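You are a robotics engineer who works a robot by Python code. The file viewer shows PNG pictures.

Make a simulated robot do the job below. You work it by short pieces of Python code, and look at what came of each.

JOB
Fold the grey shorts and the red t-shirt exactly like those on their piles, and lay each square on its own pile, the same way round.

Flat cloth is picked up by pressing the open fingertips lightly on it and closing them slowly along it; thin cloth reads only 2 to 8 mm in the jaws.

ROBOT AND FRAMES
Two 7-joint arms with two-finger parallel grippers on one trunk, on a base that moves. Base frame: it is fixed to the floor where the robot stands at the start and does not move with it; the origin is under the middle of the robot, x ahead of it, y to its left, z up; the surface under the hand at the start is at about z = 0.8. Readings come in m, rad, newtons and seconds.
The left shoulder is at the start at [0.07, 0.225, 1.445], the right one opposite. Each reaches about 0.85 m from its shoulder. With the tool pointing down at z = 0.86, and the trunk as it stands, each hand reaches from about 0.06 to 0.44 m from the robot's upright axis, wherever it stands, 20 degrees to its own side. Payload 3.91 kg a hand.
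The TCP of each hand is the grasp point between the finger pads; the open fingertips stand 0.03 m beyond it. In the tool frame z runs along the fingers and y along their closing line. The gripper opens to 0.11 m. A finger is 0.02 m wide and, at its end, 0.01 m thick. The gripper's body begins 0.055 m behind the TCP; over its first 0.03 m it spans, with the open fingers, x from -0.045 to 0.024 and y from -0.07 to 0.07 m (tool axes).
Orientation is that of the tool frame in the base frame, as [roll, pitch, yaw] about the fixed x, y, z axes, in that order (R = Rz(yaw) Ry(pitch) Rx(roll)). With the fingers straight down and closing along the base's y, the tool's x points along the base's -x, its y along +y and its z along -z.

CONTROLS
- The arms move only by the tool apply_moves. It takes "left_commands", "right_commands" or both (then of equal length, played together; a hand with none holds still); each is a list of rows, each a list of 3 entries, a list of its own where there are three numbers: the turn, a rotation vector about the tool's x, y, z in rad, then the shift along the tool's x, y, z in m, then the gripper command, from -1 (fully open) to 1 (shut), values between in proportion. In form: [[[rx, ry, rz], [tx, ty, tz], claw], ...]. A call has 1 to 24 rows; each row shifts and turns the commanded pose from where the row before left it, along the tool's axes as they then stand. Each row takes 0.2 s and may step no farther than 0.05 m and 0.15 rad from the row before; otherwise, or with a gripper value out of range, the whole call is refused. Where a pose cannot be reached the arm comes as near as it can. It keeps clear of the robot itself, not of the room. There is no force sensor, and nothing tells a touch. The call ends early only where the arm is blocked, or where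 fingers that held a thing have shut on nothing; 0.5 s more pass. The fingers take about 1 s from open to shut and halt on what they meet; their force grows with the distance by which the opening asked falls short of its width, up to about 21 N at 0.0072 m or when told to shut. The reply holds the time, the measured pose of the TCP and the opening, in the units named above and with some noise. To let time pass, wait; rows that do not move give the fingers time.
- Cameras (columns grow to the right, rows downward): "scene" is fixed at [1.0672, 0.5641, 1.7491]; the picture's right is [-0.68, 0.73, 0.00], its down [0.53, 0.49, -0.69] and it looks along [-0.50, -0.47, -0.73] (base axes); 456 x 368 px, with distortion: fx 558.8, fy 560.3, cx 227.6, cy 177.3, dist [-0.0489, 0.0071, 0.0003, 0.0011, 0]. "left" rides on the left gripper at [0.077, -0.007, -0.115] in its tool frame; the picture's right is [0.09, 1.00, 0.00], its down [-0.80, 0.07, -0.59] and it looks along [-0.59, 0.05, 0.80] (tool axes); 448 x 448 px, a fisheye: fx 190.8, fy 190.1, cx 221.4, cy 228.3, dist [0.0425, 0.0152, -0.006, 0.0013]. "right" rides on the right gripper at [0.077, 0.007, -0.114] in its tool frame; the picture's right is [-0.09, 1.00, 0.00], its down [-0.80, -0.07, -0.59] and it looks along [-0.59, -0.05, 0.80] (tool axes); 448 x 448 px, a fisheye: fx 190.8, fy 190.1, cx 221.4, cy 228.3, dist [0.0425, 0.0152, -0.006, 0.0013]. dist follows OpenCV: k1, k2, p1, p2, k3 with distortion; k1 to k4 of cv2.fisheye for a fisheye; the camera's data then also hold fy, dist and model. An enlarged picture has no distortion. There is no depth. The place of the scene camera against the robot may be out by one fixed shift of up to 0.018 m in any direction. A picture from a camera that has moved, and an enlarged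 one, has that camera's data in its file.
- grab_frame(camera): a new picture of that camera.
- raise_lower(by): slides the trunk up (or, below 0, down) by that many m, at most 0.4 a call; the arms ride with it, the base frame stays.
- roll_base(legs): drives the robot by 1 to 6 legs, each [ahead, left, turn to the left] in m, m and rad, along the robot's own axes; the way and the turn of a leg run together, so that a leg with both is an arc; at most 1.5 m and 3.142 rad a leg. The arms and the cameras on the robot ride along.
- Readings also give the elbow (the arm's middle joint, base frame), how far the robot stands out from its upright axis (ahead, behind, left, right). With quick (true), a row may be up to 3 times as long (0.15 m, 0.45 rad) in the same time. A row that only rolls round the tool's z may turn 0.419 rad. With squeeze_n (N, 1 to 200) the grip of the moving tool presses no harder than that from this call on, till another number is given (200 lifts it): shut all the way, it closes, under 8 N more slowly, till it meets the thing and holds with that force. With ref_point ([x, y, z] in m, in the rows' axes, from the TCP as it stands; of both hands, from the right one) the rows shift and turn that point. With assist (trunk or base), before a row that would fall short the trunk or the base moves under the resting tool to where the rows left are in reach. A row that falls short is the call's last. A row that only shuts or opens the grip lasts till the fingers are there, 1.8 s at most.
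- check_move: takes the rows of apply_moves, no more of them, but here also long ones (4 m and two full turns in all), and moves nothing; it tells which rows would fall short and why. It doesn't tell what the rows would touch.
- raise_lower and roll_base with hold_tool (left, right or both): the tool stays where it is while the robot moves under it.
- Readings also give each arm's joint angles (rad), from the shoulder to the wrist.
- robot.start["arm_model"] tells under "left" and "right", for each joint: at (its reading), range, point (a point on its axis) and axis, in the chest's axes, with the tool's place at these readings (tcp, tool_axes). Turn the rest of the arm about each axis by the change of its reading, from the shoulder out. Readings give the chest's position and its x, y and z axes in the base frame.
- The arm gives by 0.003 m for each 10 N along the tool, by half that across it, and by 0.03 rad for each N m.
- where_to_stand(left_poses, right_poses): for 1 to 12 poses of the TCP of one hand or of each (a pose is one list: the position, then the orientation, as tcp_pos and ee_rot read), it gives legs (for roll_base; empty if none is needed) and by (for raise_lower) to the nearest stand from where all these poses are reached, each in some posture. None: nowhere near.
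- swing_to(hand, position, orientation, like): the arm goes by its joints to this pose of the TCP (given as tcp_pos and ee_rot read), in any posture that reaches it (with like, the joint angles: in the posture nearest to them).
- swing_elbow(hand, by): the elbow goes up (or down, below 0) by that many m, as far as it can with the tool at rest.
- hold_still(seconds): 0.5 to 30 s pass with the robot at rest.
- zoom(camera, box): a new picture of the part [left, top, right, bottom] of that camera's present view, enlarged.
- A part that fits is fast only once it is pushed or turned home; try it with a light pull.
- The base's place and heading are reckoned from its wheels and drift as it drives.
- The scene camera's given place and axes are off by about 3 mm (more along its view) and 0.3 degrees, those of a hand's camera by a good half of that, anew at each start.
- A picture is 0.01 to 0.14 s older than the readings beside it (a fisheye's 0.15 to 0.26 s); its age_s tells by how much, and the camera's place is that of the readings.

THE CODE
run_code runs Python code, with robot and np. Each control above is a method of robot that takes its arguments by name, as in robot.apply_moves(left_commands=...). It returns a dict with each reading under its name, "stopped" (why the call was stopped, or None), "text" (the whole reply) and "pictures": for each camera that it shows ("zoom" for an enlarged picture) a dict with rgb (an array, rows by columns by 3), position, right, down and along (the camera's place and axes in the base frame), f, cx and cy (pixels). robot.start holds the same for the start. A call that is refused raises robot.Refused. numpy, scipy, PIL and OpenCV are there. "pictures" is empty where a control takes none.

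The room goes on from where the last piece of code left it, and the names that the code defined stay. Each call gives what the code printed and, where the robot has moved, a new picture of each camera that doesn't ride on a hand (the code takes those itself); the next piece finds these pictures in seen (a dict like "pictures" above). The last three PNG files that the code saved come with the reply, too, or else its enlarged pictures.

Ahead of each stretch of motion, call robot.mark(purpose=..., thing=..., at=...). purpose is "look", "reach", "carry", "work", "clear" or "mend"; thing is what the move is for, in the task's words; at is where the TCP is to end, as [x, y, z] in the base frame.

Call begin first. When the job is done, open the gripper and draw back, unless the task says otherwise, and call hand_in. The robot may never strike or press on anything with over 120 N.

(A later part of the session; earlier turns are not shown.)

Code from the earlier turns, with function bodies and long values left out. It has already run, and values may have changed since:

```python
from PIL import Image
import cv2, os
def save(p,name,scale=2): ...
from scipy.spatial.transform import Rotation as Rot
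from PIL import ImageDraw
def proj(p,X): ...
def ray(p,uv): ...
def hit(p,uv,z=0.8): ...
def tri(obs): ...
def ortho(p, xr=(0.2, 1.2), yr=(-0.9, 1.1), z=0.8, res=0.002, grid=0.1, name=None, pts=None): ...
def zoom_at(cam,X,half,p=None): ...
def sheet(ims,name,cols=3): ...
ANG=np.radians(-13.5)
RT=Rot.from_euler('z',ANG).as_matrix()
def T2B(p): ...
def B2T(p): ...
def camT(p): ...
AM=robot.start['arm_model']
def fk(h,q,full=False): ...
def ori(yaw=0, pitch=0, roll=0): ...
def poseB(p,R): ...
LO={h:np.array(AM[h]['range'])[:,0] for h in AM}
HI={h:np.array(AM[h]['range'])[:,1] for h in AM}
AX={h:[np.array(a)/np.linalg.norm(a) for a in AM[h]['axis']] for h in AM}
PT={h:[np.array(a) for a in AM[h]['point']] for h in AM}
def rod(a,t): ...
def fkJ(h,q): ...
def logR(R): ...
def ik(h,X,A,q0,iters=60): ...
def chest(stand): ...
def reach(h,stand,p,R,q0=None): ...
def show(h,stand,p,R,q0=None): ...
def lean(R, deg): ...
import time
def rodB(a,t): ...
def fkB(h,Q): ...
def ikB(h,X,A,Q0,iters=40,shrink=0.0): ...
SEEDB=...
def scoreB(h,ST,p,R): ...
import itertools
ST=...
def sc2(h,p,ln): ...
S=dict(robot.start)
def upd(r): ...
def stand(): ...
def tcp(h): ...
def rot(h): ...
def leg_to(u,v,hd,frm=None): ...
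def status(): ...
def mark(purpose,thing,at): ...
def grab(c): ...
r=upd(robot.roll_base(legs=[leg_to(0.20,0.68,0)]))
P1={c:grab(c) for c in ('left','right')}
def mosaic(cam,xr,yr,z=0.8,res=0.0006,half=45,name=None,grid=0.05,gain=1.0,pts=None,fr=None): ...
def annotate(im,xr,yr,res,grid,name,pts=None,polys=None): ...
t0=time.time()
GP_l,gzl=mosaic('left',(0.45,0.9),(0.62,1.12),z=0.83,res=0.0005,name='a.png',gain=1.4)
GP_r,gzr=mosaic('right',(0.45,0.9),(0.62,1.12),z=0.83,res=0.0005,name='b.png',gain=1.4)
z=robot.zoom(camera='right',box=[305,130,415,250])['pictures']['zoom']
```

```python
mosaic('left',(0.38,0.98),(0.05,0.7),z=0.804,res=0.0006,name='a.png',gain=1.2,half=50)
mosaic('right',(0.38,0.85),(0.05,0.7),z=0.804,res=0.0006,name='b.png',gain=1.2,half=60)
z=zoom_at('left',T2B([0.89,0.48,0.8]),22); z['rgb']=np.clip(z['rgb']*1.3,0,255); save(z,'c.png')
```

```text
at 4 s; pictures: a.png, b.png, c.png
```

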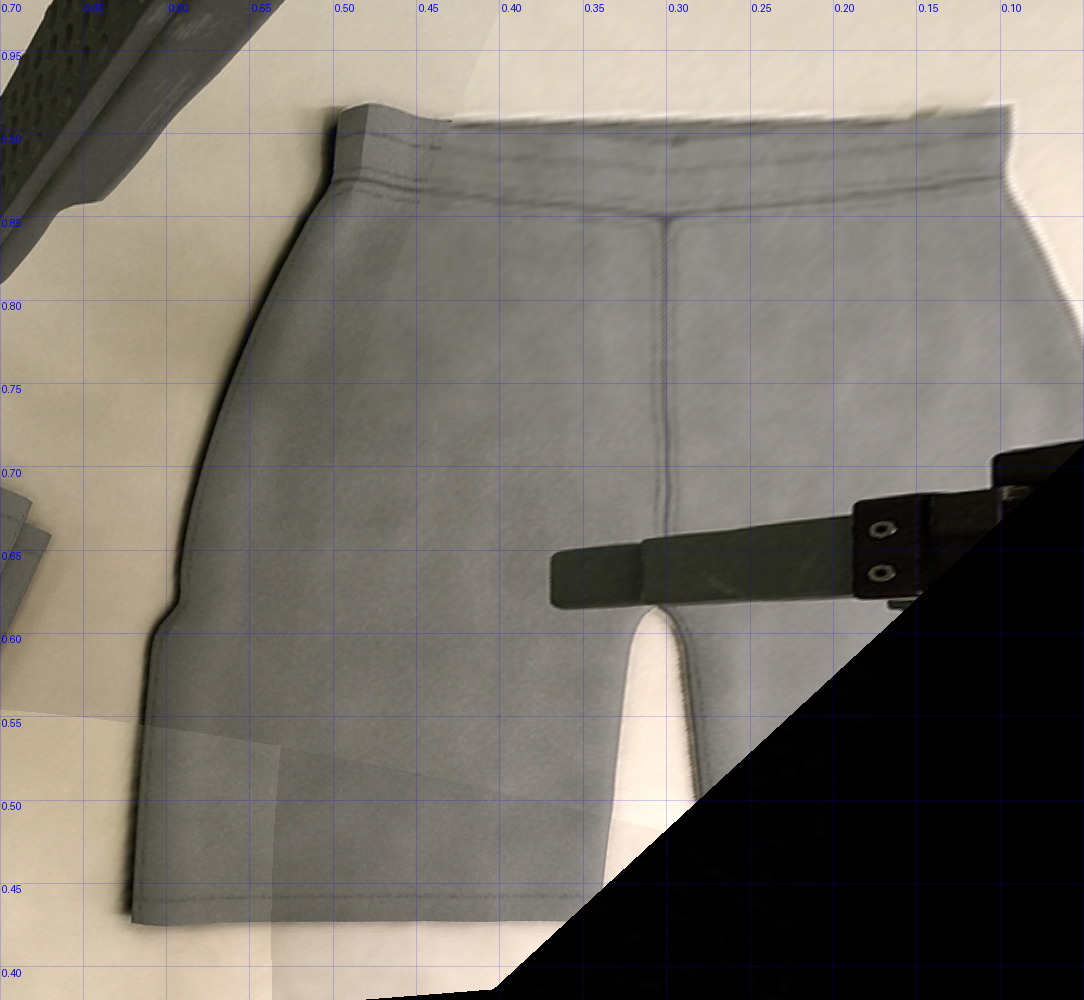

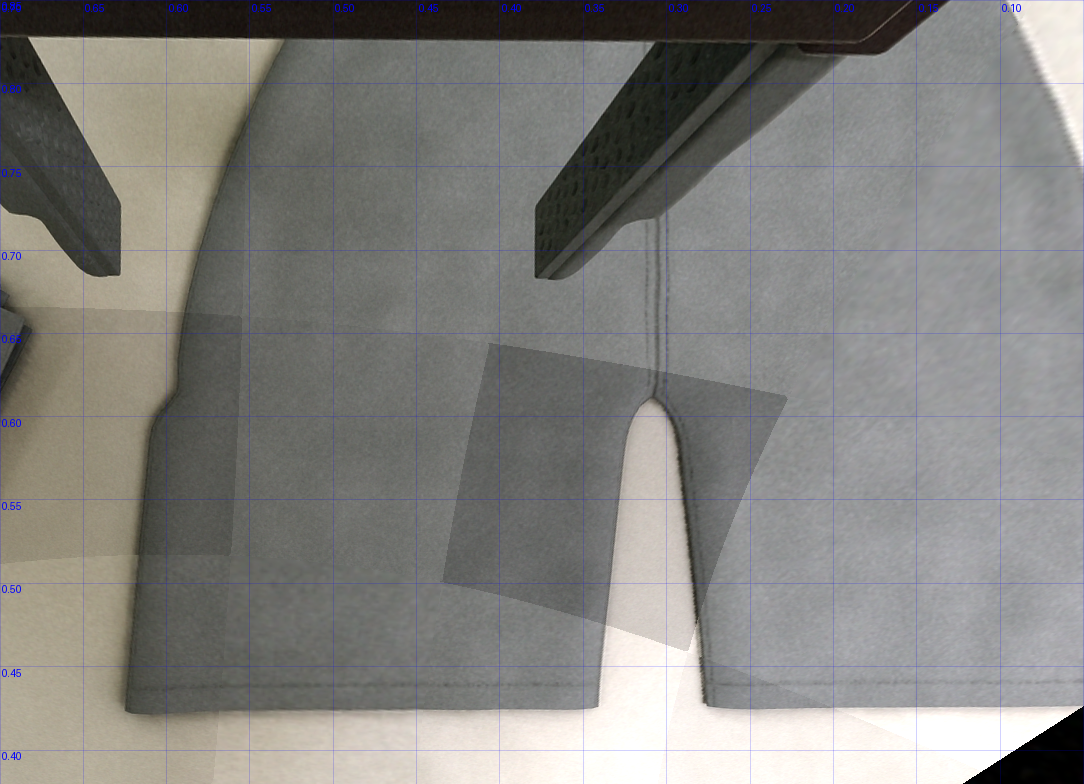

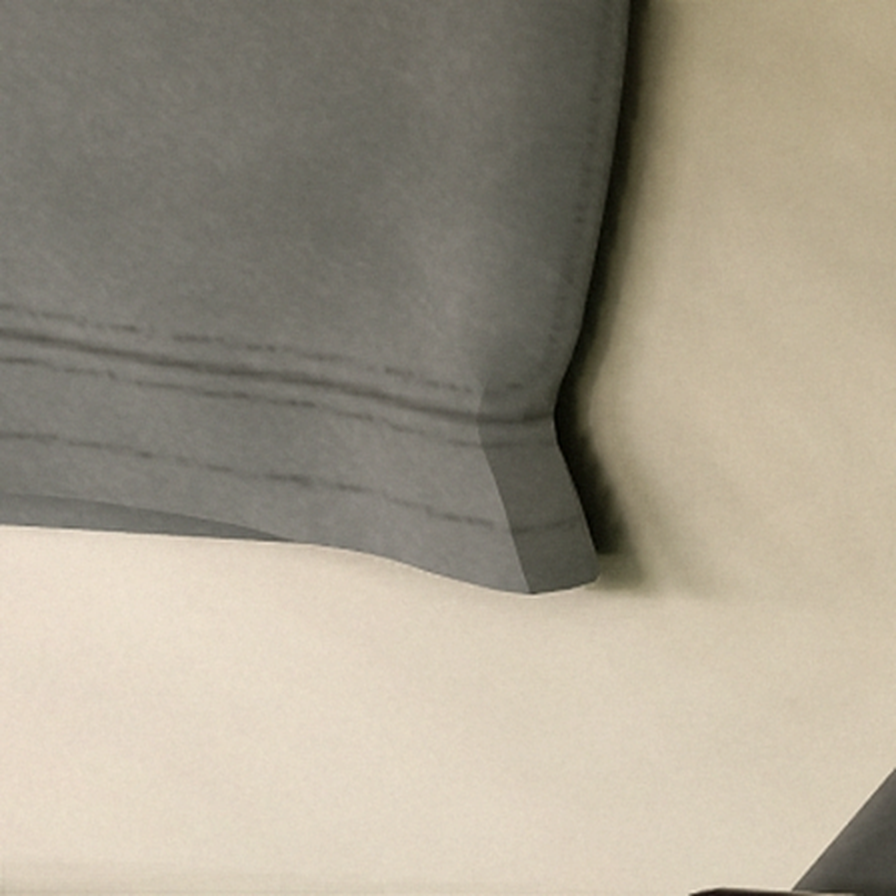

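```python
def tipTCP(tip,R):  # TCP for a fingertip-centre position
    return np.array(tip,float)-0.03*R[:,2]
vc=0.305; th=22.5; C=np.array([1.52,vc])
def orbit(ST,th):
    a=np.radians(th); M=np.array([[np.cos(a),-np.sin(a)],[np.sin(a),np.cos(a)]]); E=ST.copy(); E[:,:2]=(ST[:,:2]-C)@M.T+C; E[:,2]+=th; return E
ST=np.array(list(itertools.product([0.18,0.21,0.24,0.27],np.arange(0.45,0.85,0.04),np.arange(-55,-4,5),[1.28,1.32,1.36,1.40,1.44])),float)
EN=orbit(ST,th)
Rw0=ori(-102); Rh0=ori(-96); Rw1=lean(ori(-80),38); Rh1=lean(ori(-84),25)
s=[scoreB('left',ST,tipTCP([0.865,0.492,0.8],Rw0),Rw0),scoreB('right',ST,tipTCP([0.465,0.608,0.8],Rh0),Rh0),
   scoreB('left',ST,tipTCP([0.865,vc+0.13,0.915],lean(Rw0,12)),lean(Rw0,12)),scoreB('right',ST,tipTCP([0.465,vc+0.21,0.985],lean(Rh0,10)),lean(Rh0,10)),
   scoreB('left',EN,tipTCP([0.865,0.125,0.81],Rw1),Rw1),scoreB('right',EN,tipTCP([0.465,0.01,0.81],Rh1),Rh1)]
s=np.array(s); m=s.min(0)-10*np.maximum(0,EN[:,0]-0.27)
for i in np.argsort(-m)[:15]: print(np.round(ST[i],2),np.round(EN[i],2),np.round(s[:,i],2))
```

```text
[  0.27   0.57 -50.     1.4 ] [  0.26   0.07 -27.5    1.4 ] [0.4  0.28 0.2  0.22 0.31 0.35]
[  0.24   0.53 -40.     1.36] [  0.25   0.02 -17.5    1.36] [0.32 0.18 0.16 0.18 0.34 0.4 ]
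[  0.27   0.57 -55.     1.4 ] [  0.26   0.07 -32.5    1.4 ] [0.4  0.26 0.19 0.16 0.4  0.34]
[  0.27   0.57 -50.     1.36] [  0.26   0.07 -27.5    1.36] [0.36 0.31 0.14 0.2  0.39 0.39]
[  0.27   0.57 -45.     1.36] [  0.26   0.07 -22.5    1.36] [0.33 0.33 0.14 0.27 0.4  0.39]
[  0.24   0.57 -55.     1.4 ] [  0.24   0.06 -32.5    1.4 ] [0.4  0.17 0.23 0.13 0.31 0.38]
[  0.27   0.61 -55.     1.36] [  0.25   0.11 -32.5    1.36] [0.36 0.36 0.13 0.25 0.4  0.35]
[  0.27   0.57 -55.     1.36] [  0.26   0.07 -32.5    1.36] [0.4  0.29 0.13 0.14 0.35 0.39]
[  0.24   0.61 -55.     1.36] [  0.22   0.1  -32.5    1.36] [0.35 0.27 0.13 0.2  0.31 0.39]
[  0.27   0.61 -50.     1.36] [  0.25   0.11 -27.5    1.36] [0.33 0.39 0.13 0.32 0.28 0.35]
[  0.24   0.57 -50.     1.36] [  0.24   0.06 -27.5    1.36] [0.35 0.23 0.13 0.17 0.4  0.4 ]
[  0.24   0.49 -25.     1.32] [ 0.27 -0.01 -2.5   1.32] [0.33 0.18 0.13 0.25 0.2  0.4 ]
[  0.27   0.57 -40.     1.32] [  0.26   0.07 -17.5    1.32] [0.25 0.37 0.12 0.33 0.38 0.4 ]
[  0.27   0.57 -45.     1.32] [  0.26   0.07 -22.5    1.32] [0.27 0.35 0.12 0.27 0.38 0.4 ]
[  0.24   0.53 -45.     1.36] [ 2.50e-01  2.00e-02 -2.25e+01  1.36e+00] [0.34 0.16 0.13 0.12 0.4  0.4 ]
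at 4 s; pictures: none, as the robot has not moved
```

```python
from scipy.spatial.transform import Slerp
G={'left':-1.0,'right':-1.0}
def gcmd(w): return float(np.clip(1-w/0.055,-1,1))
def interp(h,wps,p0=None,R0=None):
    # wps: list of (pos, R, grip, n rows) -> list of poses, one per row
    p=tcp(h) if p0 is None else p0; R=rot(h) if R0 is None else R0; g=G[h]; out=[]
    for w in wps:
        p1=p if w[0] is None else np.array(w[0],float); R1=R if w[1] is None else w[1]; g1=g if w[2] is None else w[2]; n=w[3]
        sl=Slerp([0,1],Rot.from_matrix([R,R1]))
        for k in range(1,n+1):
            s=k/n; out.append((p+(p1-p)*s,sl(s).as_matrix(),g+(g1-g)*s))
        p,R,g=p1,R1,g1
    return out
def smooth(poses,p0,it=2):
    Pp=np.array([p0]+[q[0] for q in poses])
    for _ in range(it): Pp[1:-1]=0.25*Pp[:-2]+0.5*Pp[1:-1]+0.25*Pp[2:]
    return [(Pp[i+1],q[1],q[2]) for i,q in enumerate(poses)]
CMD={}
def cur(h):
    if h in CMD: return CMD[h]
    return tcp(h),rot(h)
def rows_of(h,poses):
    p,R=cur(h); rows=[]
    for p1,R1,g in poses:
        rows.append([[float(a) for a in Rot.from_matrix(R.T@R1).as_rotvec()],[float(a) for a in R.T@(p1-p)],float(np.clip(g,-1,1))]); p,R=p1,R1
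    return rows
def path(h,wps,sm=0):
    p,R=cur(h); ps=interp(h,wps,p,R)
    return smooth(ps,p,sm) if sm else ps
def pad(ps,n): return ps+[ps[-1]]*(n-len(ps))
def check(L=None,Rr=None):
    kw={}; n=max(len(L or []),len(Rr or []))
    if L: kw['left_commands']=rows_of('left',pad(L,n))[:24]
    if Rr: kw['right_commands']=rows_of('right',pad(Rr,n))[:24]
    for k,v in kw.items(): print(k,len(v),'max turn %.3f step %.3f'%(max(np.linalg.norm(r[0]) for r in v),max(np.linalg.norm(r[1]) for r in v)))
    r=robot.check_move(**kw); print(r['text']); return r
def play(L=None,Rr=None,quiet=False,**extra):
    n=max(len(L or []),len(Rr or [])); PS={}
    if L: PS['left']=pad(L,n)
    if Rr: PS['right']=pad(Rr,n)
    for i in range(0,n,24):
        kw={h+'_commands':rows_of(h,ps[i:i+24]) for h,ps in PS.items()}
        r=upd(robot.apply_moves(**kw,**extra))
        bad=False
        for h,ps in PS.items():
            e=ps[min(i+23,n-1)]; G[h]=e[2]; d=tcp(h)-e[0]; a=np.linalg.norm(logR(rot(h).T@e[1]))
            if not quiet: print(h,'off',np.round(d,4),'ang %.3f'%a,'open',S[h+'_opening'])
            if np.linalg.norm(d)>0.012 or a>0.08 or r.get('stopped'): CMD.pop(h,None); bad=True
            else: CMD[h]=(e[0],e[1])
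        if bad: print(r['text']); CMD.clear(); return r
    return r
def nrows(h,p,R,v=0.045,w=0.14):
    p0,R0=cur(h); return max(1,int(np.ceil(max(np.linalg.norm(np.array(p)-p0)/v,np.linalg.norm(logR(R0.T@R))/w))))
def roll(legs,**kw):
    r=upd(robot.roll_base(legs=legs,**kw)); CMD.clear(); return r
def trunk(by,**kw):
    r=upd(robot.raise_lower(by=float(by),**kw)); CMD.clear(); return r
mark('reach','grey shorts',[0.865,0.492,0.83])
roll([leg_to(0.25,0.56,-42)]); trunk(-0.085); status()
pw=tipTCP([0.865,0.492,0.88],Rw0); ph=tipTCP([0.465,0.608,0.88],Rh0)
n=max(nrows('left',pw,Rw0),nrows('right',ph,Rh0)); print(n)
L=path('left',[(pw,Rw0,gcmd(0.056),n)]); Rr=path('right',[(ph,Rh0,gcmd(0.056),n)])
check(L,Rr)
```

```text
t 8.7 stand [  0.248   0.562 -41.504   1.36 ]
  left [0.7528 0.4197 1.0493] z [-0. -0. -1.] y [ 0.67  0.75 -0.  ] open 0.11 q [ 1.82  0.81 -2.05  1.81 -1.24  0.1   2.54] elb [0.75 0.69 1.4 ]
  right [0.4623 0.1746 0.928 ] z [-0.  0. -1.] y [ 0.67  0.75 -0.  ] open 0.11 q [-0.07 -0.12 -0.04  1.85 -0.52 -1.81  0.54] elb [0.18 0.38 1.06]
10
left_commands 10 max turn 0.105 step 0.019
right_commands 10 max turn 0.095 step 0.043
every row is in reach
at 9 s; pictures: scene
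```

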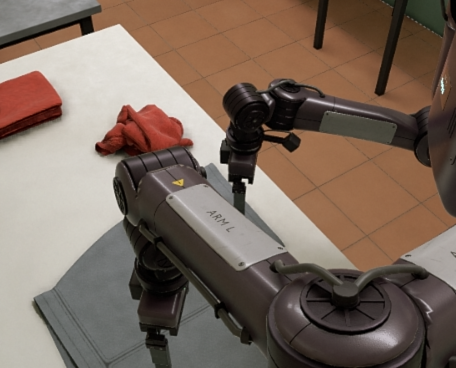

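```python
play(L,Rr); status()
def near(cam,c,hw=0.12,z=0.804,name='a.png',res=0.0004,gain=1.2,pts=None,half=70,grid=0.02):
    return mosaic(cam,(c[0]-hw,c[0]+hw),(c[1]-hw,c[1]+hw),z=z,res=res,name=name,gain=gain,half=half,grid=grid,pts=pts)
def tips(h,z=None):
    R=rot(h); p=tcp(h)+0.03*R[:,2]; w=S[h+'_opening']/2; return [p+R[:,1]*w,p-R[:,1]*w]
_=near('left',[0.865,0.47],name='a.png',pts=tips('left')); _=near('right',[0.465,0.58],name='b.png',pts=tips('right'))
sheet([grab('left')['rgb'],grab('right')['rgb']],'c.png')
```

```text
left off [-0.0011  0.0009  0.0003] ang 0.004 open 0.0562
right off [-0.0007  0.0003 -0.0002] ang 0.003 open 0.0559
t 11.9 stand [  0.248   0.562 -41.504   1.36 ]
  left [0.8639 0.4929 0.9103] z [-0.  0. -1.] y [ 0.98 -0.21 -0.  ] open 0.0562 q [ 1.55  0.83 -2.2   1.35 -0.93  0.12  1.08] elb [0.75 0.7  1.34]
  right [0.4643 0.6083 0.9098] z [ 0.  0. -1.] y [ 0.99 -0.1   0.  ] open 0.0559 q [ 0.02 -0.08 -1.45  1.65  0.07 -1.73  2.33] elb [0.19 0.38 1.06]
at 12 s; pictures: scene, a.png, b.png, c.png
```

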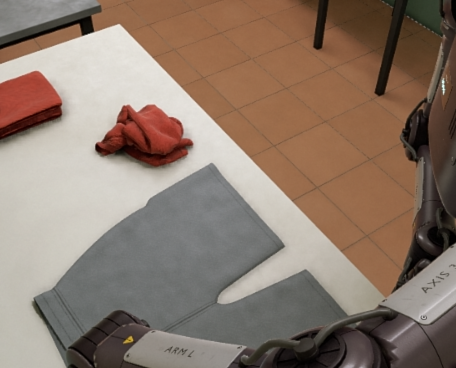

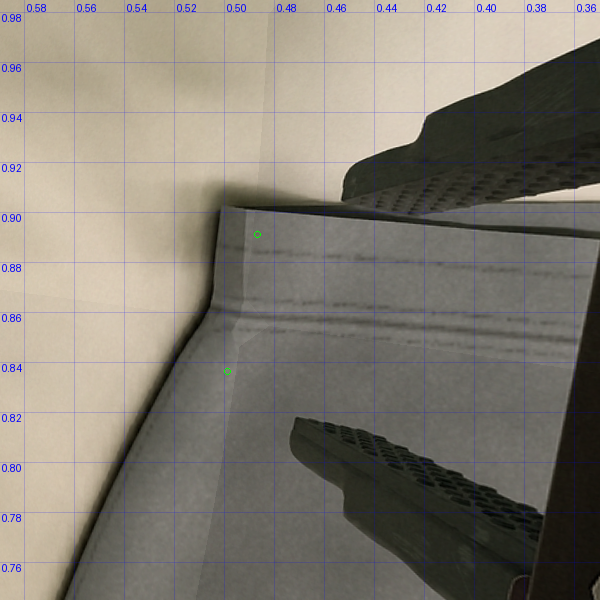

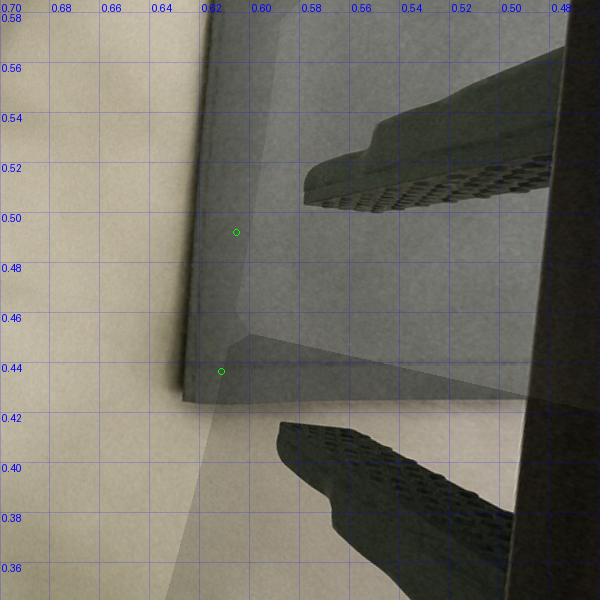

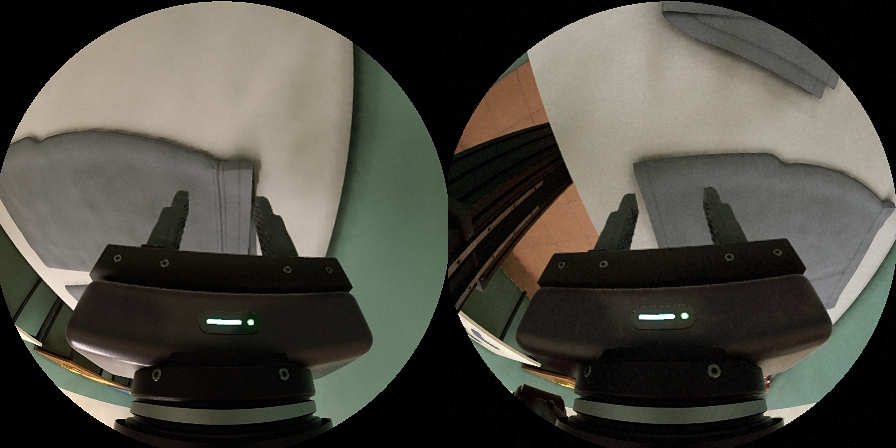

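```python
aw=np.array([0.860,0.496]); ah=np.array([0.465,0.612])
L=path('left',[([*aw,0.842],None,None,3),([*aw,0.830],None,None,2)]); Rr=path('right',[([*ah,0.842],None,None,3),([*ah,0.830],None,None,2)])
play(L,Rr); status()
def fingerzoom(h,half=60,gain=1.3):
    z=zoom_at(h,T2B(tcp(h)+0.02*rot(h)[:,2]),half); return np.clip(z['rgb']*gain,0,255)
sheet([fingerzoom('left'),fingerzoom('right')],'c.png')
```

```text
left off [-0.001   0.0003  0.0033] ang 0.006 open 0.0559
right off [-0.0007  0.0006  0.0026] ang 0.003 open 0.0559
t 13.3 stand [  0.248   0.562 -41.504   1.36 ]
  left [0.859  0.4963 0.8333] z [ 0.01 -0.   -1.  ] y [ 0.98 -0.21  0.01] open 0.0559 q [ 1.32  0.74 -2.14  1.16 -0.81  0.09  1.03] elb [0.74 0.68 1.29]
  right [0.4643 0.6126 0.8326] z [-0. -0. -1.] y [ 0.99 -0.1  -0.  ] open 0.0559 q [ 0.01 -0.1  -1.44  1.41  0.08 -1.52  2.31] elb [0.19 0.38 1.06]
at 13 s; pictures: scene, c.png
```

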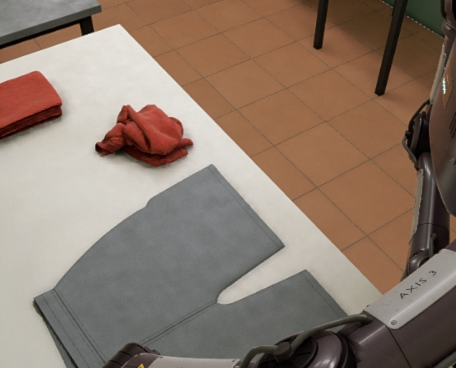

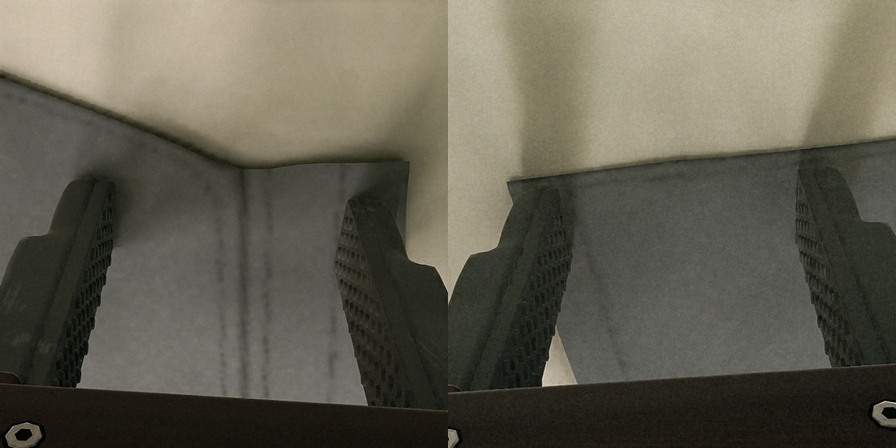

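```python
L=path('left',[(None,None,1.0,8),(None,None,1.0,2)]); Rr=path('right',[(None,None,1.0,8),(None,None,1.0,2)])
play(L,Rr); status()
sheet([fingerzoom('left'),fingerzoom('right')],'c.png')
```

```text
left off [-0.0014 -0.0007  0.0036] ang 0.005 open 0.0081
right off [0.0008 0.0008 0.0028] ang 0.004 open 0.0096
t 21.7 stand [  0.248   0.562 -41.504   1.36 ]
  left [0.8586 0.4953 0.8336] z [-0. -0. -1.] y [ 0.98 -0.21 -0.  ] open 0.0081 q [ 1.32  0.74 -2.14  1.15 -0.82  0.1   1.03] elb [0.74 0.68 1.29]
  right [0.4658 0.6128 0.8328] z [ 0.  0. -1.] y [ 0.99 -0.11  0.  ] open 0.0096 q [ 0.01 -0.1  -1.44  1.41  0.08 -1.51  2.31] elb [0.19 0.38 1.06]
at 22 s; pictures: scene, c.png
```

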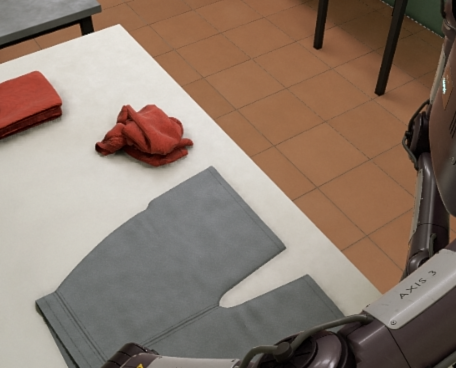

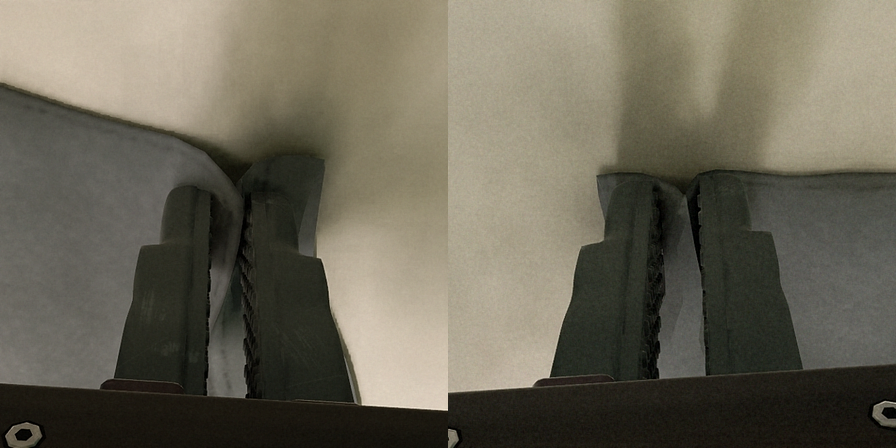

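```python
vc=0.31
def arc(u0,u1,r0,r1,a0,a1,Rfun,n,side=1,z0=0.803):
    out=[]
    for k in range(1,n+1):
        s=k/n; a=np.radians(a0+(a1-a0)*s); r=r0+(r1-r0)*s; R=Rfun(s)
        out.append((tipTCP([u0+(u1-u0)*s,vc+side*r*np.cos(a),z0+r*np.sin(a)],R),R,1.0))
    return out
mark('work','grey shorts',[0.857,0.125,0.83])
L=arc(0.860,0.856,0.186,0.176,0,42,lambda s:lean(Rw0,12*s),8); Rr=arc(0.465,0.468,0.302,0.286,0,42,lambda s:lean(Rh0,10*s),8)
check(L,Rr); play(L,Rr); status()
sheet([grab('left')['rgb'],grab('right')['rgb'],fingerzoom('left'),fingerzoom('right')],'c.png',2)
```

```text
left_commands 8 max turn 0.026 step 0.020
right_commands 8 max turn 0.022 step 0.031
right hand would fall short: row 6, 7, 8 (row 6: the arm would meet the robot's body; short by 0.027 m and 0.017 rad; another posture of the arm reaches the last pose; with assist the robot looks for a place from which the rows are in reach)
left off [-0.0004  0.0231 -0.0243] ang 0.051 open 0.0068
right off [-0.0013  0.0521 -0.0644] ang 0.067 open 0.0039
clock: 23.4
left_tcp_pos: [0.9388, 0.2453, 0.9258]
left_ee_rot: [-3.107, -0.155, 1.126]
left_opening: 0.0068
left_joint angles: [1.513, 0.637, -2.11, 1.197, -1.169, 0.115, 1.117]
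left_elbow: [0.876, 0.449, 1.335]
right_tcp_pos: [0.5867, 0.4448, 0.9595]
right_ee_rot: [-3.131, -0.107, 1.23]
right_opening: 0.0039
right_joint angles: [-0.093, -0.033, -1.243, 1.873, -0.031, -1.819, 2.215]
right_elbow: [0.24, 0.338, 1.061]
right hand out of reach, approached as far as the arm can: row 6 (row 6: the arm would meet the robot's body; short by 0.027 m and 0.017 rad)
left joints allow a turn about the tool's z of: [4.363, -2.094]
right joints allow a turn about the tool's z of: [0.175, -1.396]
trunk travel left (down, up): [-0.855, 0.085]
robot x, y, heading: [0.372, 0.4891, -0.96]
stands out: [0.6, 0.26, 0.47, 0.28]
chest position: [0.3778, 0.487, 1.3594]
chest axes: [[0.5707, -0.8212, -0.0034], [0.8212, 0.5707, -0.0014], [0.0031, -0.002, 1.0]]
t 23.4 stand [  0.248   0.562 -41.504   1.359]
  left [0.8556 0.4577 0.9258] z [-0.    0.16 -0.99] y [ 0.98 -0.2  -0.03] open 0.0068 q [ 1.51  0.64 -2.11  1.2  -1.17  0.12  1.12] elb [0.75 0.64 1.34]
  right [0.4667 0.5695 0.9595] z [ 0.    0.11 -0.99] y [ 0.99 -0.1  -0.01] open 0.0039 q [-0.09 -0.03 -1.24  1.87 -0.03 -1.82  2.22] elb [0.15 0.38 1.06]
at 24 s; pictures: scene, c.png
```

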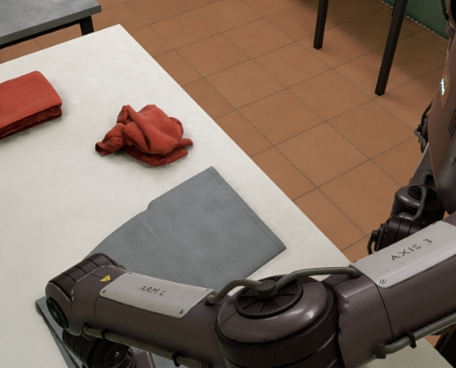

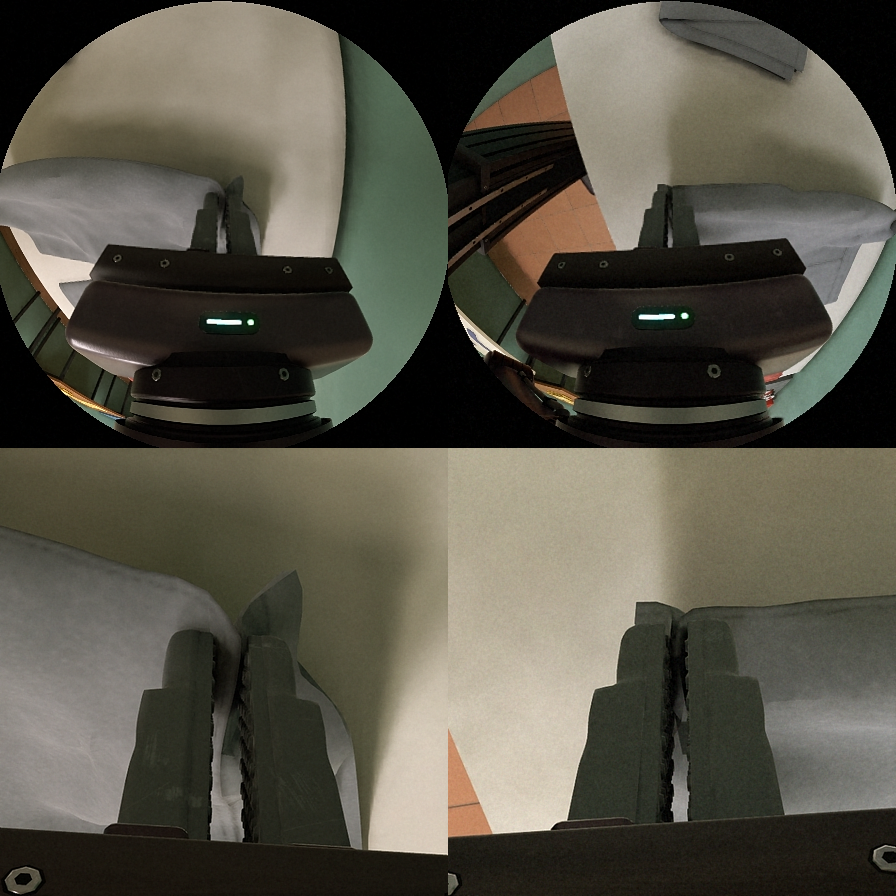

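```python
def ok(L=None,Rr=None,verbose=True):
    kw={}; n=max(len(L or []),len(Rr or []))
    st=int(np.ceil(n/24)); idx=list(range(n-1,-1,-st))[::-1]
    for h,ps in (('left',L),('right',Rr)):
        if ps:
            ps=pad(ps,n); rw=rows_of(h,ps)
            mt=max(np.linalg.norm(r[0]) for r in rw); ms=max(np.linalg.norm(r[1]) for r in rw)
            if verbose or mt>0.15 or ms>0.05: print(h,n,'rows; max turn %.3f step %.3f'%(mt,ms))
            kw[h+'_commands']=rows_of(h,[ps[i] for i in idx])
    t=robot.check_move(**kw)['text']
    if verbose: print(t)
    return 'every row is in reach' in t
def go(L=None,Rr=None,**kw):
    if not ok(L,Rr): raise RuntimeError('not in reach')
    return play(L,Rr,**kw)
def nullcurve(h,p,R,st=None):
    st=stand() if st is None else st; c,Rc=chest(st); X=Rc.T@(np.array(p)-c); A=Rc.T@R
    rng=np.random.default_rng(0); Q0=rng.uniform(LO[h],HI[h],(300,7)); Q=Q0.copy()
    lo,hi=LO[h],HI[h]
    for it in range(60):
        x,a,ax,pts=fkB(h,Q); J=np.concatenate([np.cross(ax,x[:,None]-pts),0.3*ax],2).transpose(0,2,1)
        e=np.concatenate([X-x,0.3*Rot.from_matrix(A@a.transpose(0,2,1)).as_rotvec()],1)
        dq=np.einsum('nij,nj->ni',J.transpose(0,2,1)@np.linalg.inv(J@J.transpose(0,2,1)+2e-4*np.eye(6)),e)
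        nn=np.abs(dq).max(1,keepdims=True); Q=np.clip(Q+dq*np.minimum(1,0.5/np.maximum(nn,1e-9)),lo,hi)
    good=np.linalg.norm(e,axis=1)<0.002; Q=Q[good]; el=pts[good,3]
    o=np.argsort(el[:,2]); last=None
    for i in o:
        if last is None or np.abs(Q[i]-last).max()>0.2: print(np.round(Q[i],2),'elb(chest)',np.round(el[i],2)); last=Q[i]
nullcurve('right',tcp('right'),rot('right'))
for tgt,Rr_ in [([0.468,0.52,0.99],lean(Rh0,10)),([0.468,0.52,0.97],lean(Rh0,6)),([0.468,0.50,0.96],lean(Rh0,6)),([0.468,0.50,0.99],lean(Rh0,0))]:
    print(tgt); ok(None,path('right',[(tipTCP(tgt,Rr_),Rr_,1,4)]))
```

```text
[-0.01 -0.04 -1.33  1.84  0.28 -1.82  2.  ] elb(chest) [ 0.07 -0.2  -0.3 ]
[-0.07 -0.05 -1.25  1.85  0.06 -1.82  2.14] elb(chest) [ 0.05 -0.19 -0.3 ]
[ 0.05 -0.04 -1.4   1.83  0.51 -1.84  1.87] elb(chest) [ 0.08 -0.2  -0.3 ]
[-0.07 -0.05 -1.24  1.85  0.05 -1.82  2.15] elb(chest) [ 0.05 -0.19 -0.3 ]
[ 0.07 -0.04 -1.43  1.82  0.58 -1.84  1.83] elb(chest) [ 0.09 -0.19 -0.3 ]
[-0.1  -0.06 -1.21  1.85 -0.05 -1.82  2.21] elb(chest) [ 0.04 -0.19 -0.3 ]
[ 0.08 -0.04 -1.44  1.82  0.6  -1.85  1.81] elb(chest) [ 0.09 -0.19 -0.3 ]
[-0.1  -0.06 -1.21  1.85 -0.07 -1.82  2.22] elb(chest) [ 0.04 -0.19 -0.3 ]
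[ 0.1  -0.04 -1.46  1.81  0.68 -1.85  1.77] elb(chest) [ 0.1  -0.19 -0.3 ]
[-0.16 -0.09 -1.12  1.84 -0.33 -1.83  2.38] elb(chest) [ 0.03 -0.18 -0.29]
[ 0.15 -0.06 -1.52  1.79  0.85 -1.88  1.66] elb(chest) [ 0.11 -0.19 -0.29]
[-0.17 -0.1  -1.11  1.84 -0.36 -1.83  2.39] elb(chest) [ 0.03 -0.18 -0.29]
[ 0.19 -0.07 -1.56  1.78  0.94 -1.9   1.61] elb(chest) [ 0.12 -0.19 -0.29]
[-0.19 -0.12 -1.07  1.83 -0.47 -1.84  2.46] elb(chest) [ 0.02 -0.17 -0.29]
[-0.23 -0.16 -1.    1.81 -0.68 -1.86  2.59] elb(chest) [ 0.01 -0.16 -0.29]
[ 0.29 -0.1  -1.65  1.73  1.2  -1.96  1.46] elb(chest) [ 0.15 -0.18 -0.28]
[-0.27 -0.21 -0.94  1.79 -0.86 -1.88  2.69] elb(chest) [-0.   -0.15 -0.28]
[ 0.3  -0.11 -1.67  1.73  1.23 -1.97  1.45] elb(chest) [ 0.15 -0.17 -0.28]
[-0.37 -0.35 -0.8   1.72 -1.26 -1.98  2.92] elb(chest) [-0.02 -0.11 -0.26]
[ 1.07 -0.28 -1.77  1.68 -1.47 -0.45 -1.8 ] elb(chest) [ 0.31 -0.12 -0.14]
[ 1.32 -0.35 -1.92  1.73 -1.25 -0.25 -1.7 ] elb(chest) [ 0.33 -0.11 -0.07]
[0.468, 0.52, 0.99]
right 4 rows; max turn 0.017 step 0.020
right hand would fall short: row 1, 2, 3, 4 (row 1: the arm would meet the robot's body; short by 0.02 m and 0.017 rad; another posture of the arm reaches the last pose; with assist the robot looks for a place from which the rows are in reach)
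[0.468, 0.52, 0.97]
right 4 rows; max turn 0.001 step 0.017
right hand would fall short: row 1, 2, 3, 4 (row 1: the arm would meet the robot's body; short by 0.017 m and 0.0 rad; another posture of the arm reaches the last pose; with assist the robot looks for a place from which the rows are in reach)
[0.468, 0.5, 0.96]
right 4 rows; max turn 0.001 step 0.020
every row is in reach
[0.468, 0.5, 0.99]
right 4 rows; max turn 0.027 step 0.023
right hand would fall short: row 1, 2, 3, 4 (row 1: the arm would meet the robot's body; short by 0.023 m and 0.035 rad; another posture of the arm reaches the last pose; with assist the robot looks for a place from which the rows are in reach)
at 24 s; pictures: scene
```

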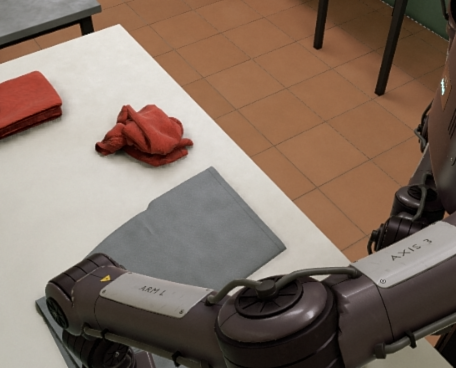

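```python
RL=lean(Rw0,12); RR=lean(Rh0,6)
go(path('left',[(tipTCP([0.856,0.442,0.915],RL),RL,1,3)]),path('right',[(tipTCP([0.468,0.50,0.96],RR),RR,1,3)]))
def tip(h): return tcp(h)+0.03*rot(h)[:,2]
def stand_for(a0,b0,a1,b1):
    a0,b0,a1,b1=[np.array(x,float)[:2] for x in (a0,b0,a1,b1)]
    th=np.arctan2(*(a1-b1)[::-1])-np.arctan2(*(a0-b0)[::-1]); M=np.array([[np.cos(th),-np.sin(th)],[np.sin(th),np.cos(th)]])
    s=stand(); p=M@(s[:2]-(a0+b0)/2)+(a1+b1)/2; return p[0],p[1],s[2]+np.degrees(th)
e=stand_for(tip('left'),tip('right'),[0.856,0.195],[0.468,0.115]); print(e,leg_to(*e))
roll([leg_to(*e)]); status()
sheet([grab('left')['rgb'],grab('right')['rgb']],'c.png',2)
```

```text
left 3 rows; max turn 0.017 step 0.010
right 3 rows; max turn 0.001 step 0.026
every row is in reach
left off [0.0006 0.0002 0.0006] ang 0.009 open 0.0068
right off [-0.0003  0.0009  0.0004] ang 0.004 open 0.0039
(np.float64(0.24162267319668085), np.float64(0.09662045596926128), np.float64(-21.22672565225905)) [0.23863738059123948, -0.40291813462967696, 0.35390429893130415]
t 28.8 stand [  0.239   0.094 -21.737   1.36 ]
  left [0.8553 0.1796 0.9448] z [-0.07  0.2  -0.98] y [ 0.99  0.13 -0.04] open 0.0065 q [ 1.55  0.53 -2.14  1.12 -1.23  0.18  1.13] elb [0.69 0.31 1.34]
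  right [0.4691 0.1066 0.9896] z [-0.04  0.1  -0.99] y [ 0.97  0.24 -0.01] open 0.0039 q [-0.26 -0.08 -0.91  2.03 -0.42 -1.94  2.23] elb [ 0.18 -0.08  1.07]
at 29 s; pictures: scene, c.png
```

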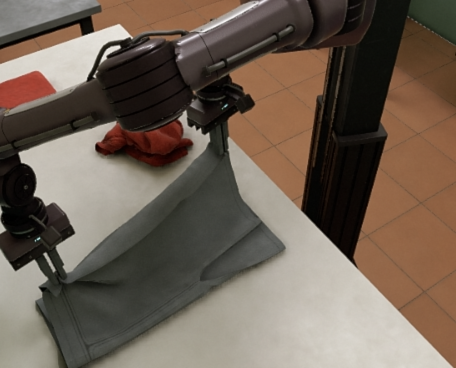

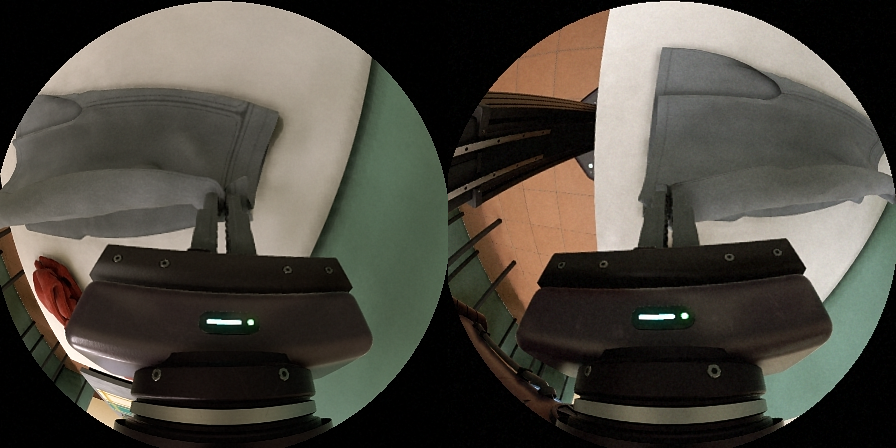

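```python
mosaic('left',(0.38,0.98),(-0.15,0.4),z=0.804,res=0.0007,name='a.png',gain=1.2,half=70,pts=[tip('left'),tip('right')])
mosaic('right',(0.38,0.98),(-0.15,0.4),z=0.804,res=0.0007,name='b.png',gain=1.2,half=70,pts=[tip('left'),tip('right')])
z=robot.zoom(camera='scene',box=[10,120,300,368])['pictures']['zoom']; z['rgb']=np.clip(z['rgb']*1.3,0,255); save(z,'c.png')
```

```text
at 29 s; pictures: a.png, b.png, c.png
```

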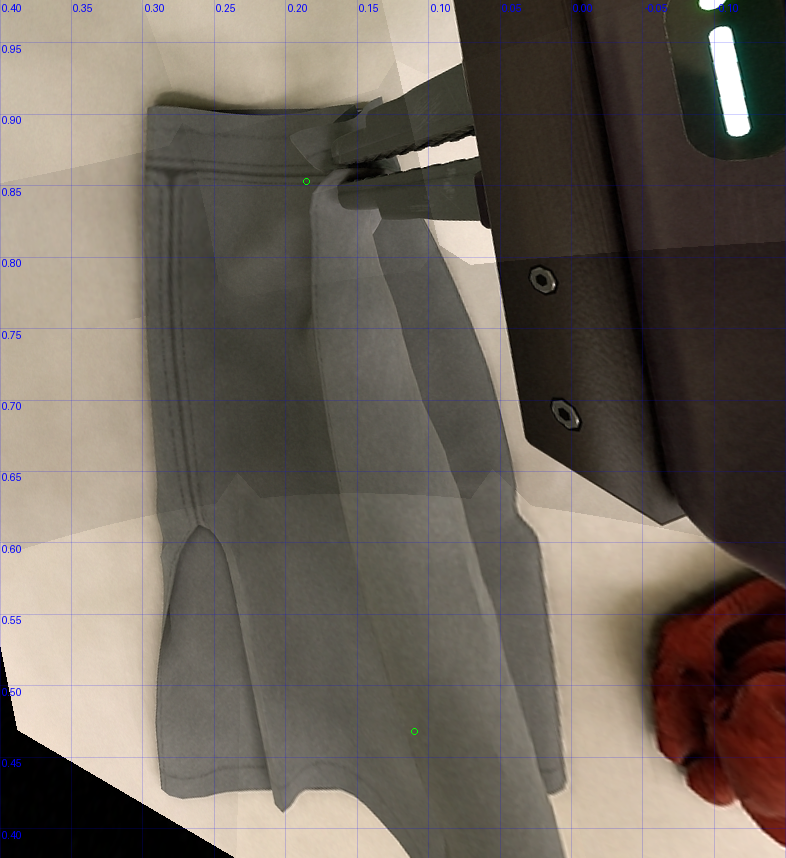

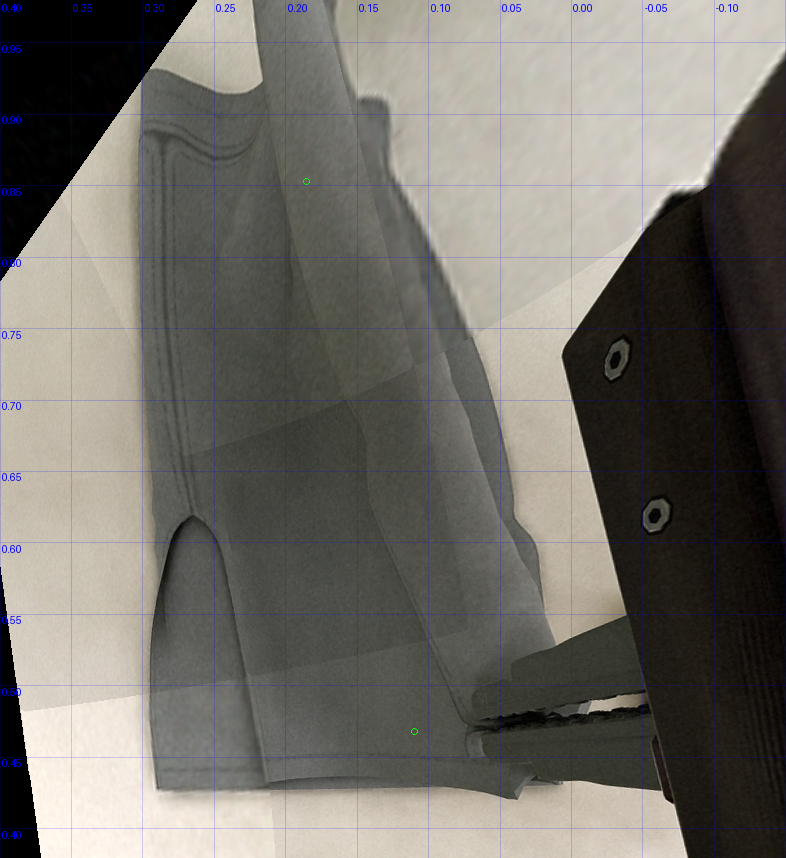

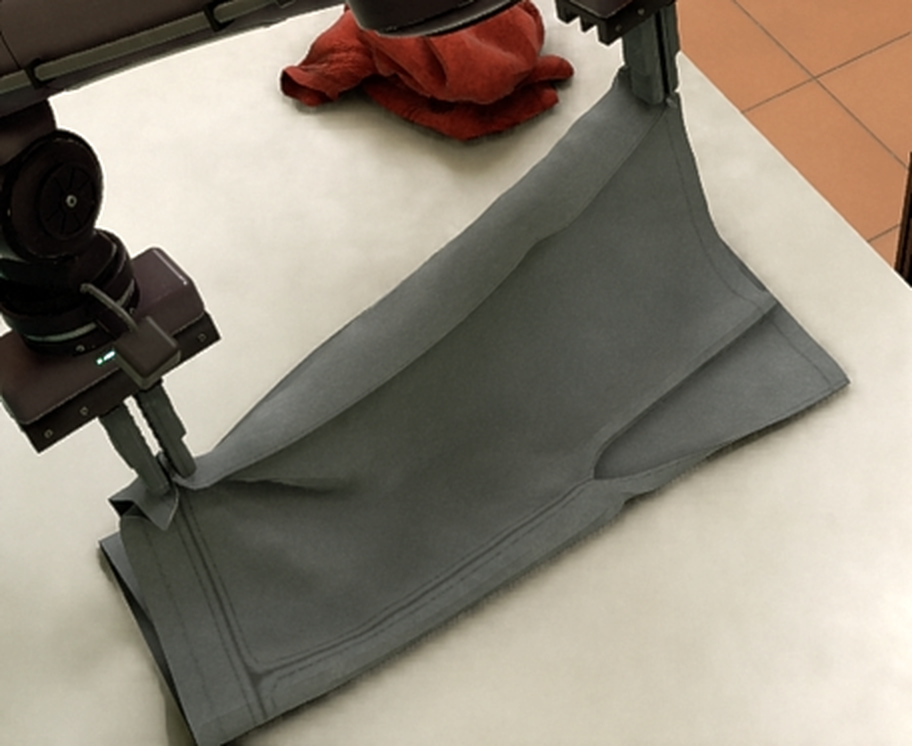

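```python
mark('mend','grey shorts',[0.856,0.425,0.945])
e=stand_for(tip('left'),tip('right'),[0.856,0.425],[0.468,0.485]); print(e,leg_to(*e))
roll([leg_to(*e)]); status()
mosaic('left',(0.38,0.98),(-0.05,0.6),z=0.804,res=0.0008,name='a.png',gain=1.2,half=110,pts=[tip('left'),tip('right')])
mosaic('right',(0.38,0.98),(-0.05,0.6),z=0.804,res=0.0008,name='b.png',gain=1.2,half=110,pts=[tip('left'),tip('right')])
z=robot.zoom(camera='scene',box=[10,120,340,368])['pictures']['zoom']; z['rgb']=np.clip(z['rgb']*1.3,0,255); save(z,'c.png')
```

```text
(np.float64(0.2474798511110431), np.float64(0.54871693663849), np.float64(-41.6822880879851)) [-0.23287246405220371, 0.393100475278624, -0.34811261591938636]
t 32.3 stand [  0.248   0.541 -42.191   1.36 ]
  left [0.8537 0.414  0.9447] z [ 0.    0.2  -0.98] y [ 0.98 -0.21 -0.04] open 0.0065 q [ 1.55  0.53 -2.14  1.12 -1.23  0.18  1.13] elb [0.74 0.59 1.34]
  right [0.466  0.4781 0.9894] z [-0.    0.1  -0.99] y [ 0.99 -0.11 -0.01] open 0.0039 q [-0.26 -0.08 -0.91  2.03 -0.42 -1.94  2.23] elb [0.13 0.4  1.07]
at 33 s; pictures: scene, a.png, b.png, c.png
```

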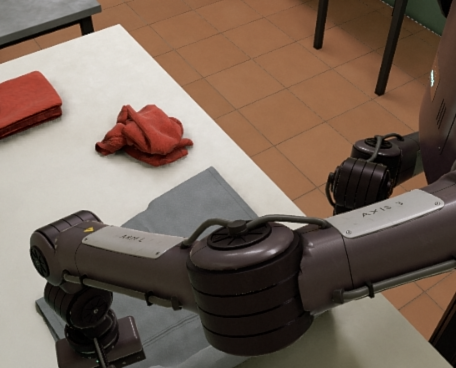

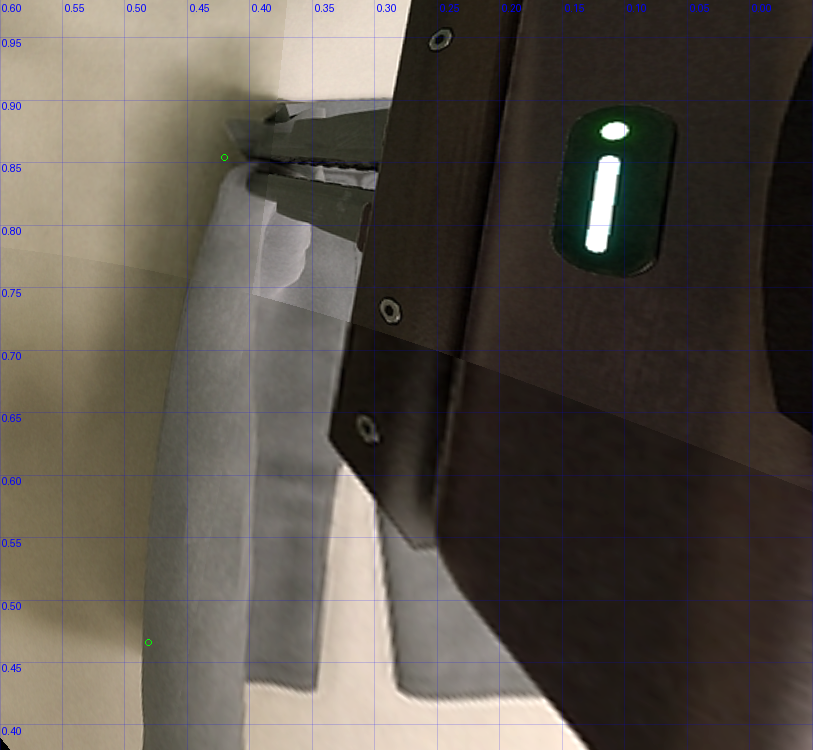

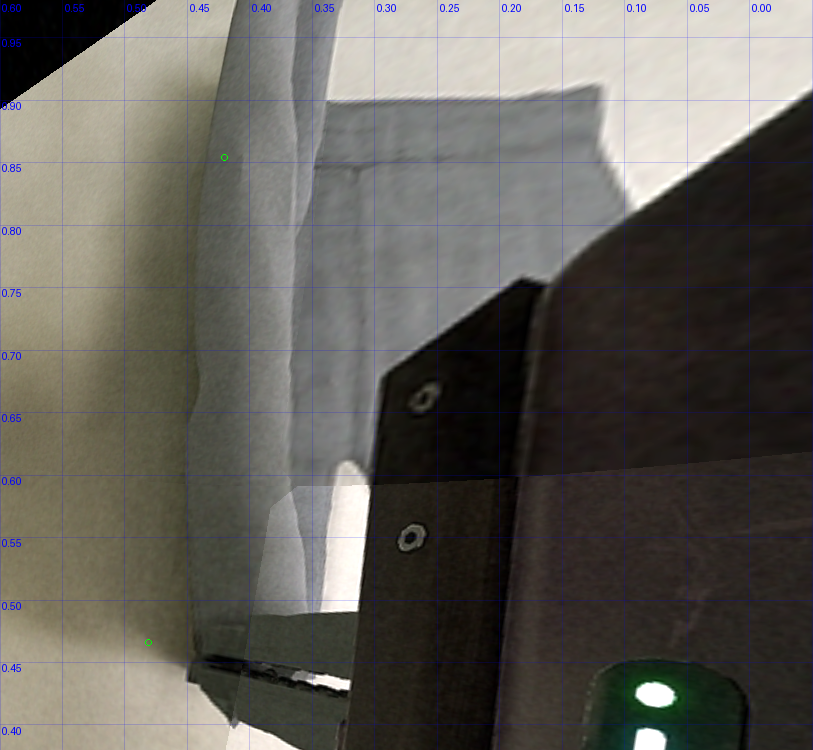

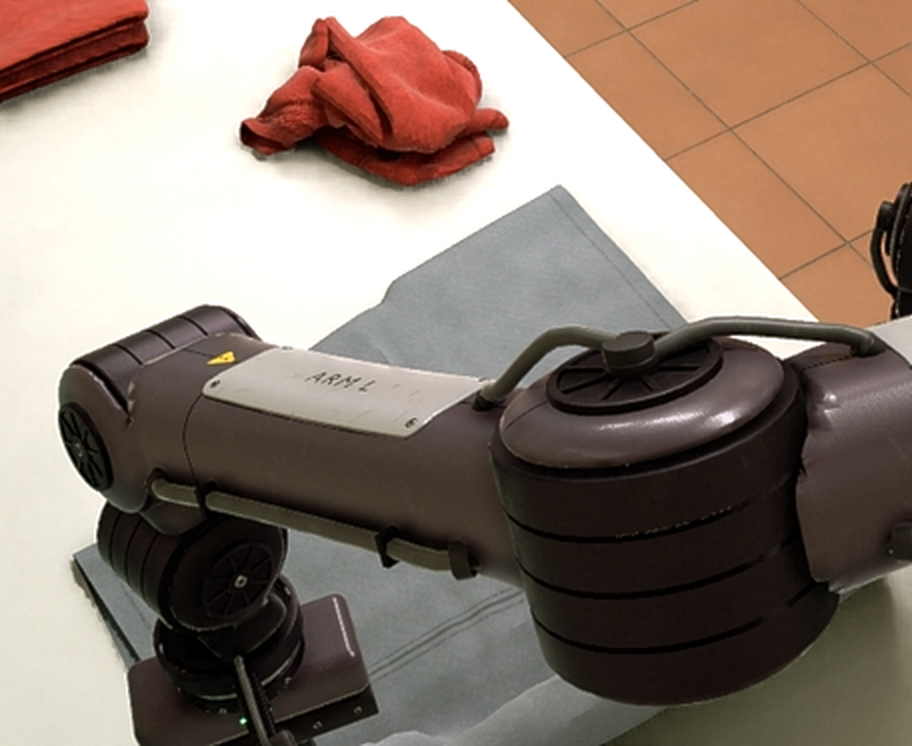

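```python
mark('work','grey shorts',[0.856,0.14,0.83])
RL=lean(Rw0,28); RR=lean(Rh0,22)
go(path('left',[(tipTCP([0.854,0.42,0.885],RL),RL,1,4)]),path('right',[(tipTCP([0.468,0.49,0.912],RR),RR,1,4)]))
e=stand_for(tip('left'),tip('right'),[0.856,0.235],[0.468,0.155]); print(e,leg_to(*e))
st=(e[0],e[1],e[2],1.36)
for ln in (35,45,55):
    R_=lean(ori(-85),ln); show('left',st,tipTCP([0.856,0.145,0.815],R_),R_,S['left_joint angles'])
R_=lean(ori(-86),35); show('right',st,tipTCP([0.468,0.025,0.815],R_),R_,S['right_joint angles'])
roll([leg_to(*e)]); status()
def looks(xr=(0.38,0.98),yr=(-0.15,0.4),box=[10,120,300,368],res=0.0007,half=90):
    mosaic('left',xr,yr,z=0.806,res=res,name='a.png',gain=1.2,half=half,pts=[tip('left'),tip('right')])
    mosaic('right',xr,yr,z=0.806,res=res,name='b.png',gain=1.2,half=half,pts=[tip('left'),tip('right')])
    z=robot.zoom(camera='scene',box=box)['pictures']['zoom']; z['rgb']=np.clip(z['rgb']*1.15,0,255); save(z,'c.png')
looks()
```

```text
left 4 rows; max turn 0.071 step 0.009
right 4 rows; max turn 0.070 step 0.012
right hand would fall short: row 4 (row 4: the arm would meet the robot's body; short by 0.01 m and 0.052 rad; another posture of the arm reaches the last pose; with assist the robot looks for a place from which the rows are in reach)
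Traceback (most recent call last):
  File "code24", line 4, in <module>
    go(path('left',[(tipTCP([0.854,0.42,0.885],RL),RL,1,4)]),path('right',[(tipTCP([0.468,0.49,0.912],RR),RR,1,4)]))
    ~~^^^^^^^^^^^^^^^^^^^^^^^^^^^^^^^^^^^^^^^^^^^^^^^^^^^^^^^^^^^^^^^^^^^^^^^^^^^^^^^^^^^^^^^^^^^^^^^^^^^^^^^^^^^^^^
  File "code20", line 15, in go
    if not ok(L,Rr): raise RuntimeError('not in reach')
                     ^^^^^^^^^^^^^^^^^^^^^^^^^^^^^^^^^^
RuntimeError: not in reach
at 33 s; pictures: scene
```

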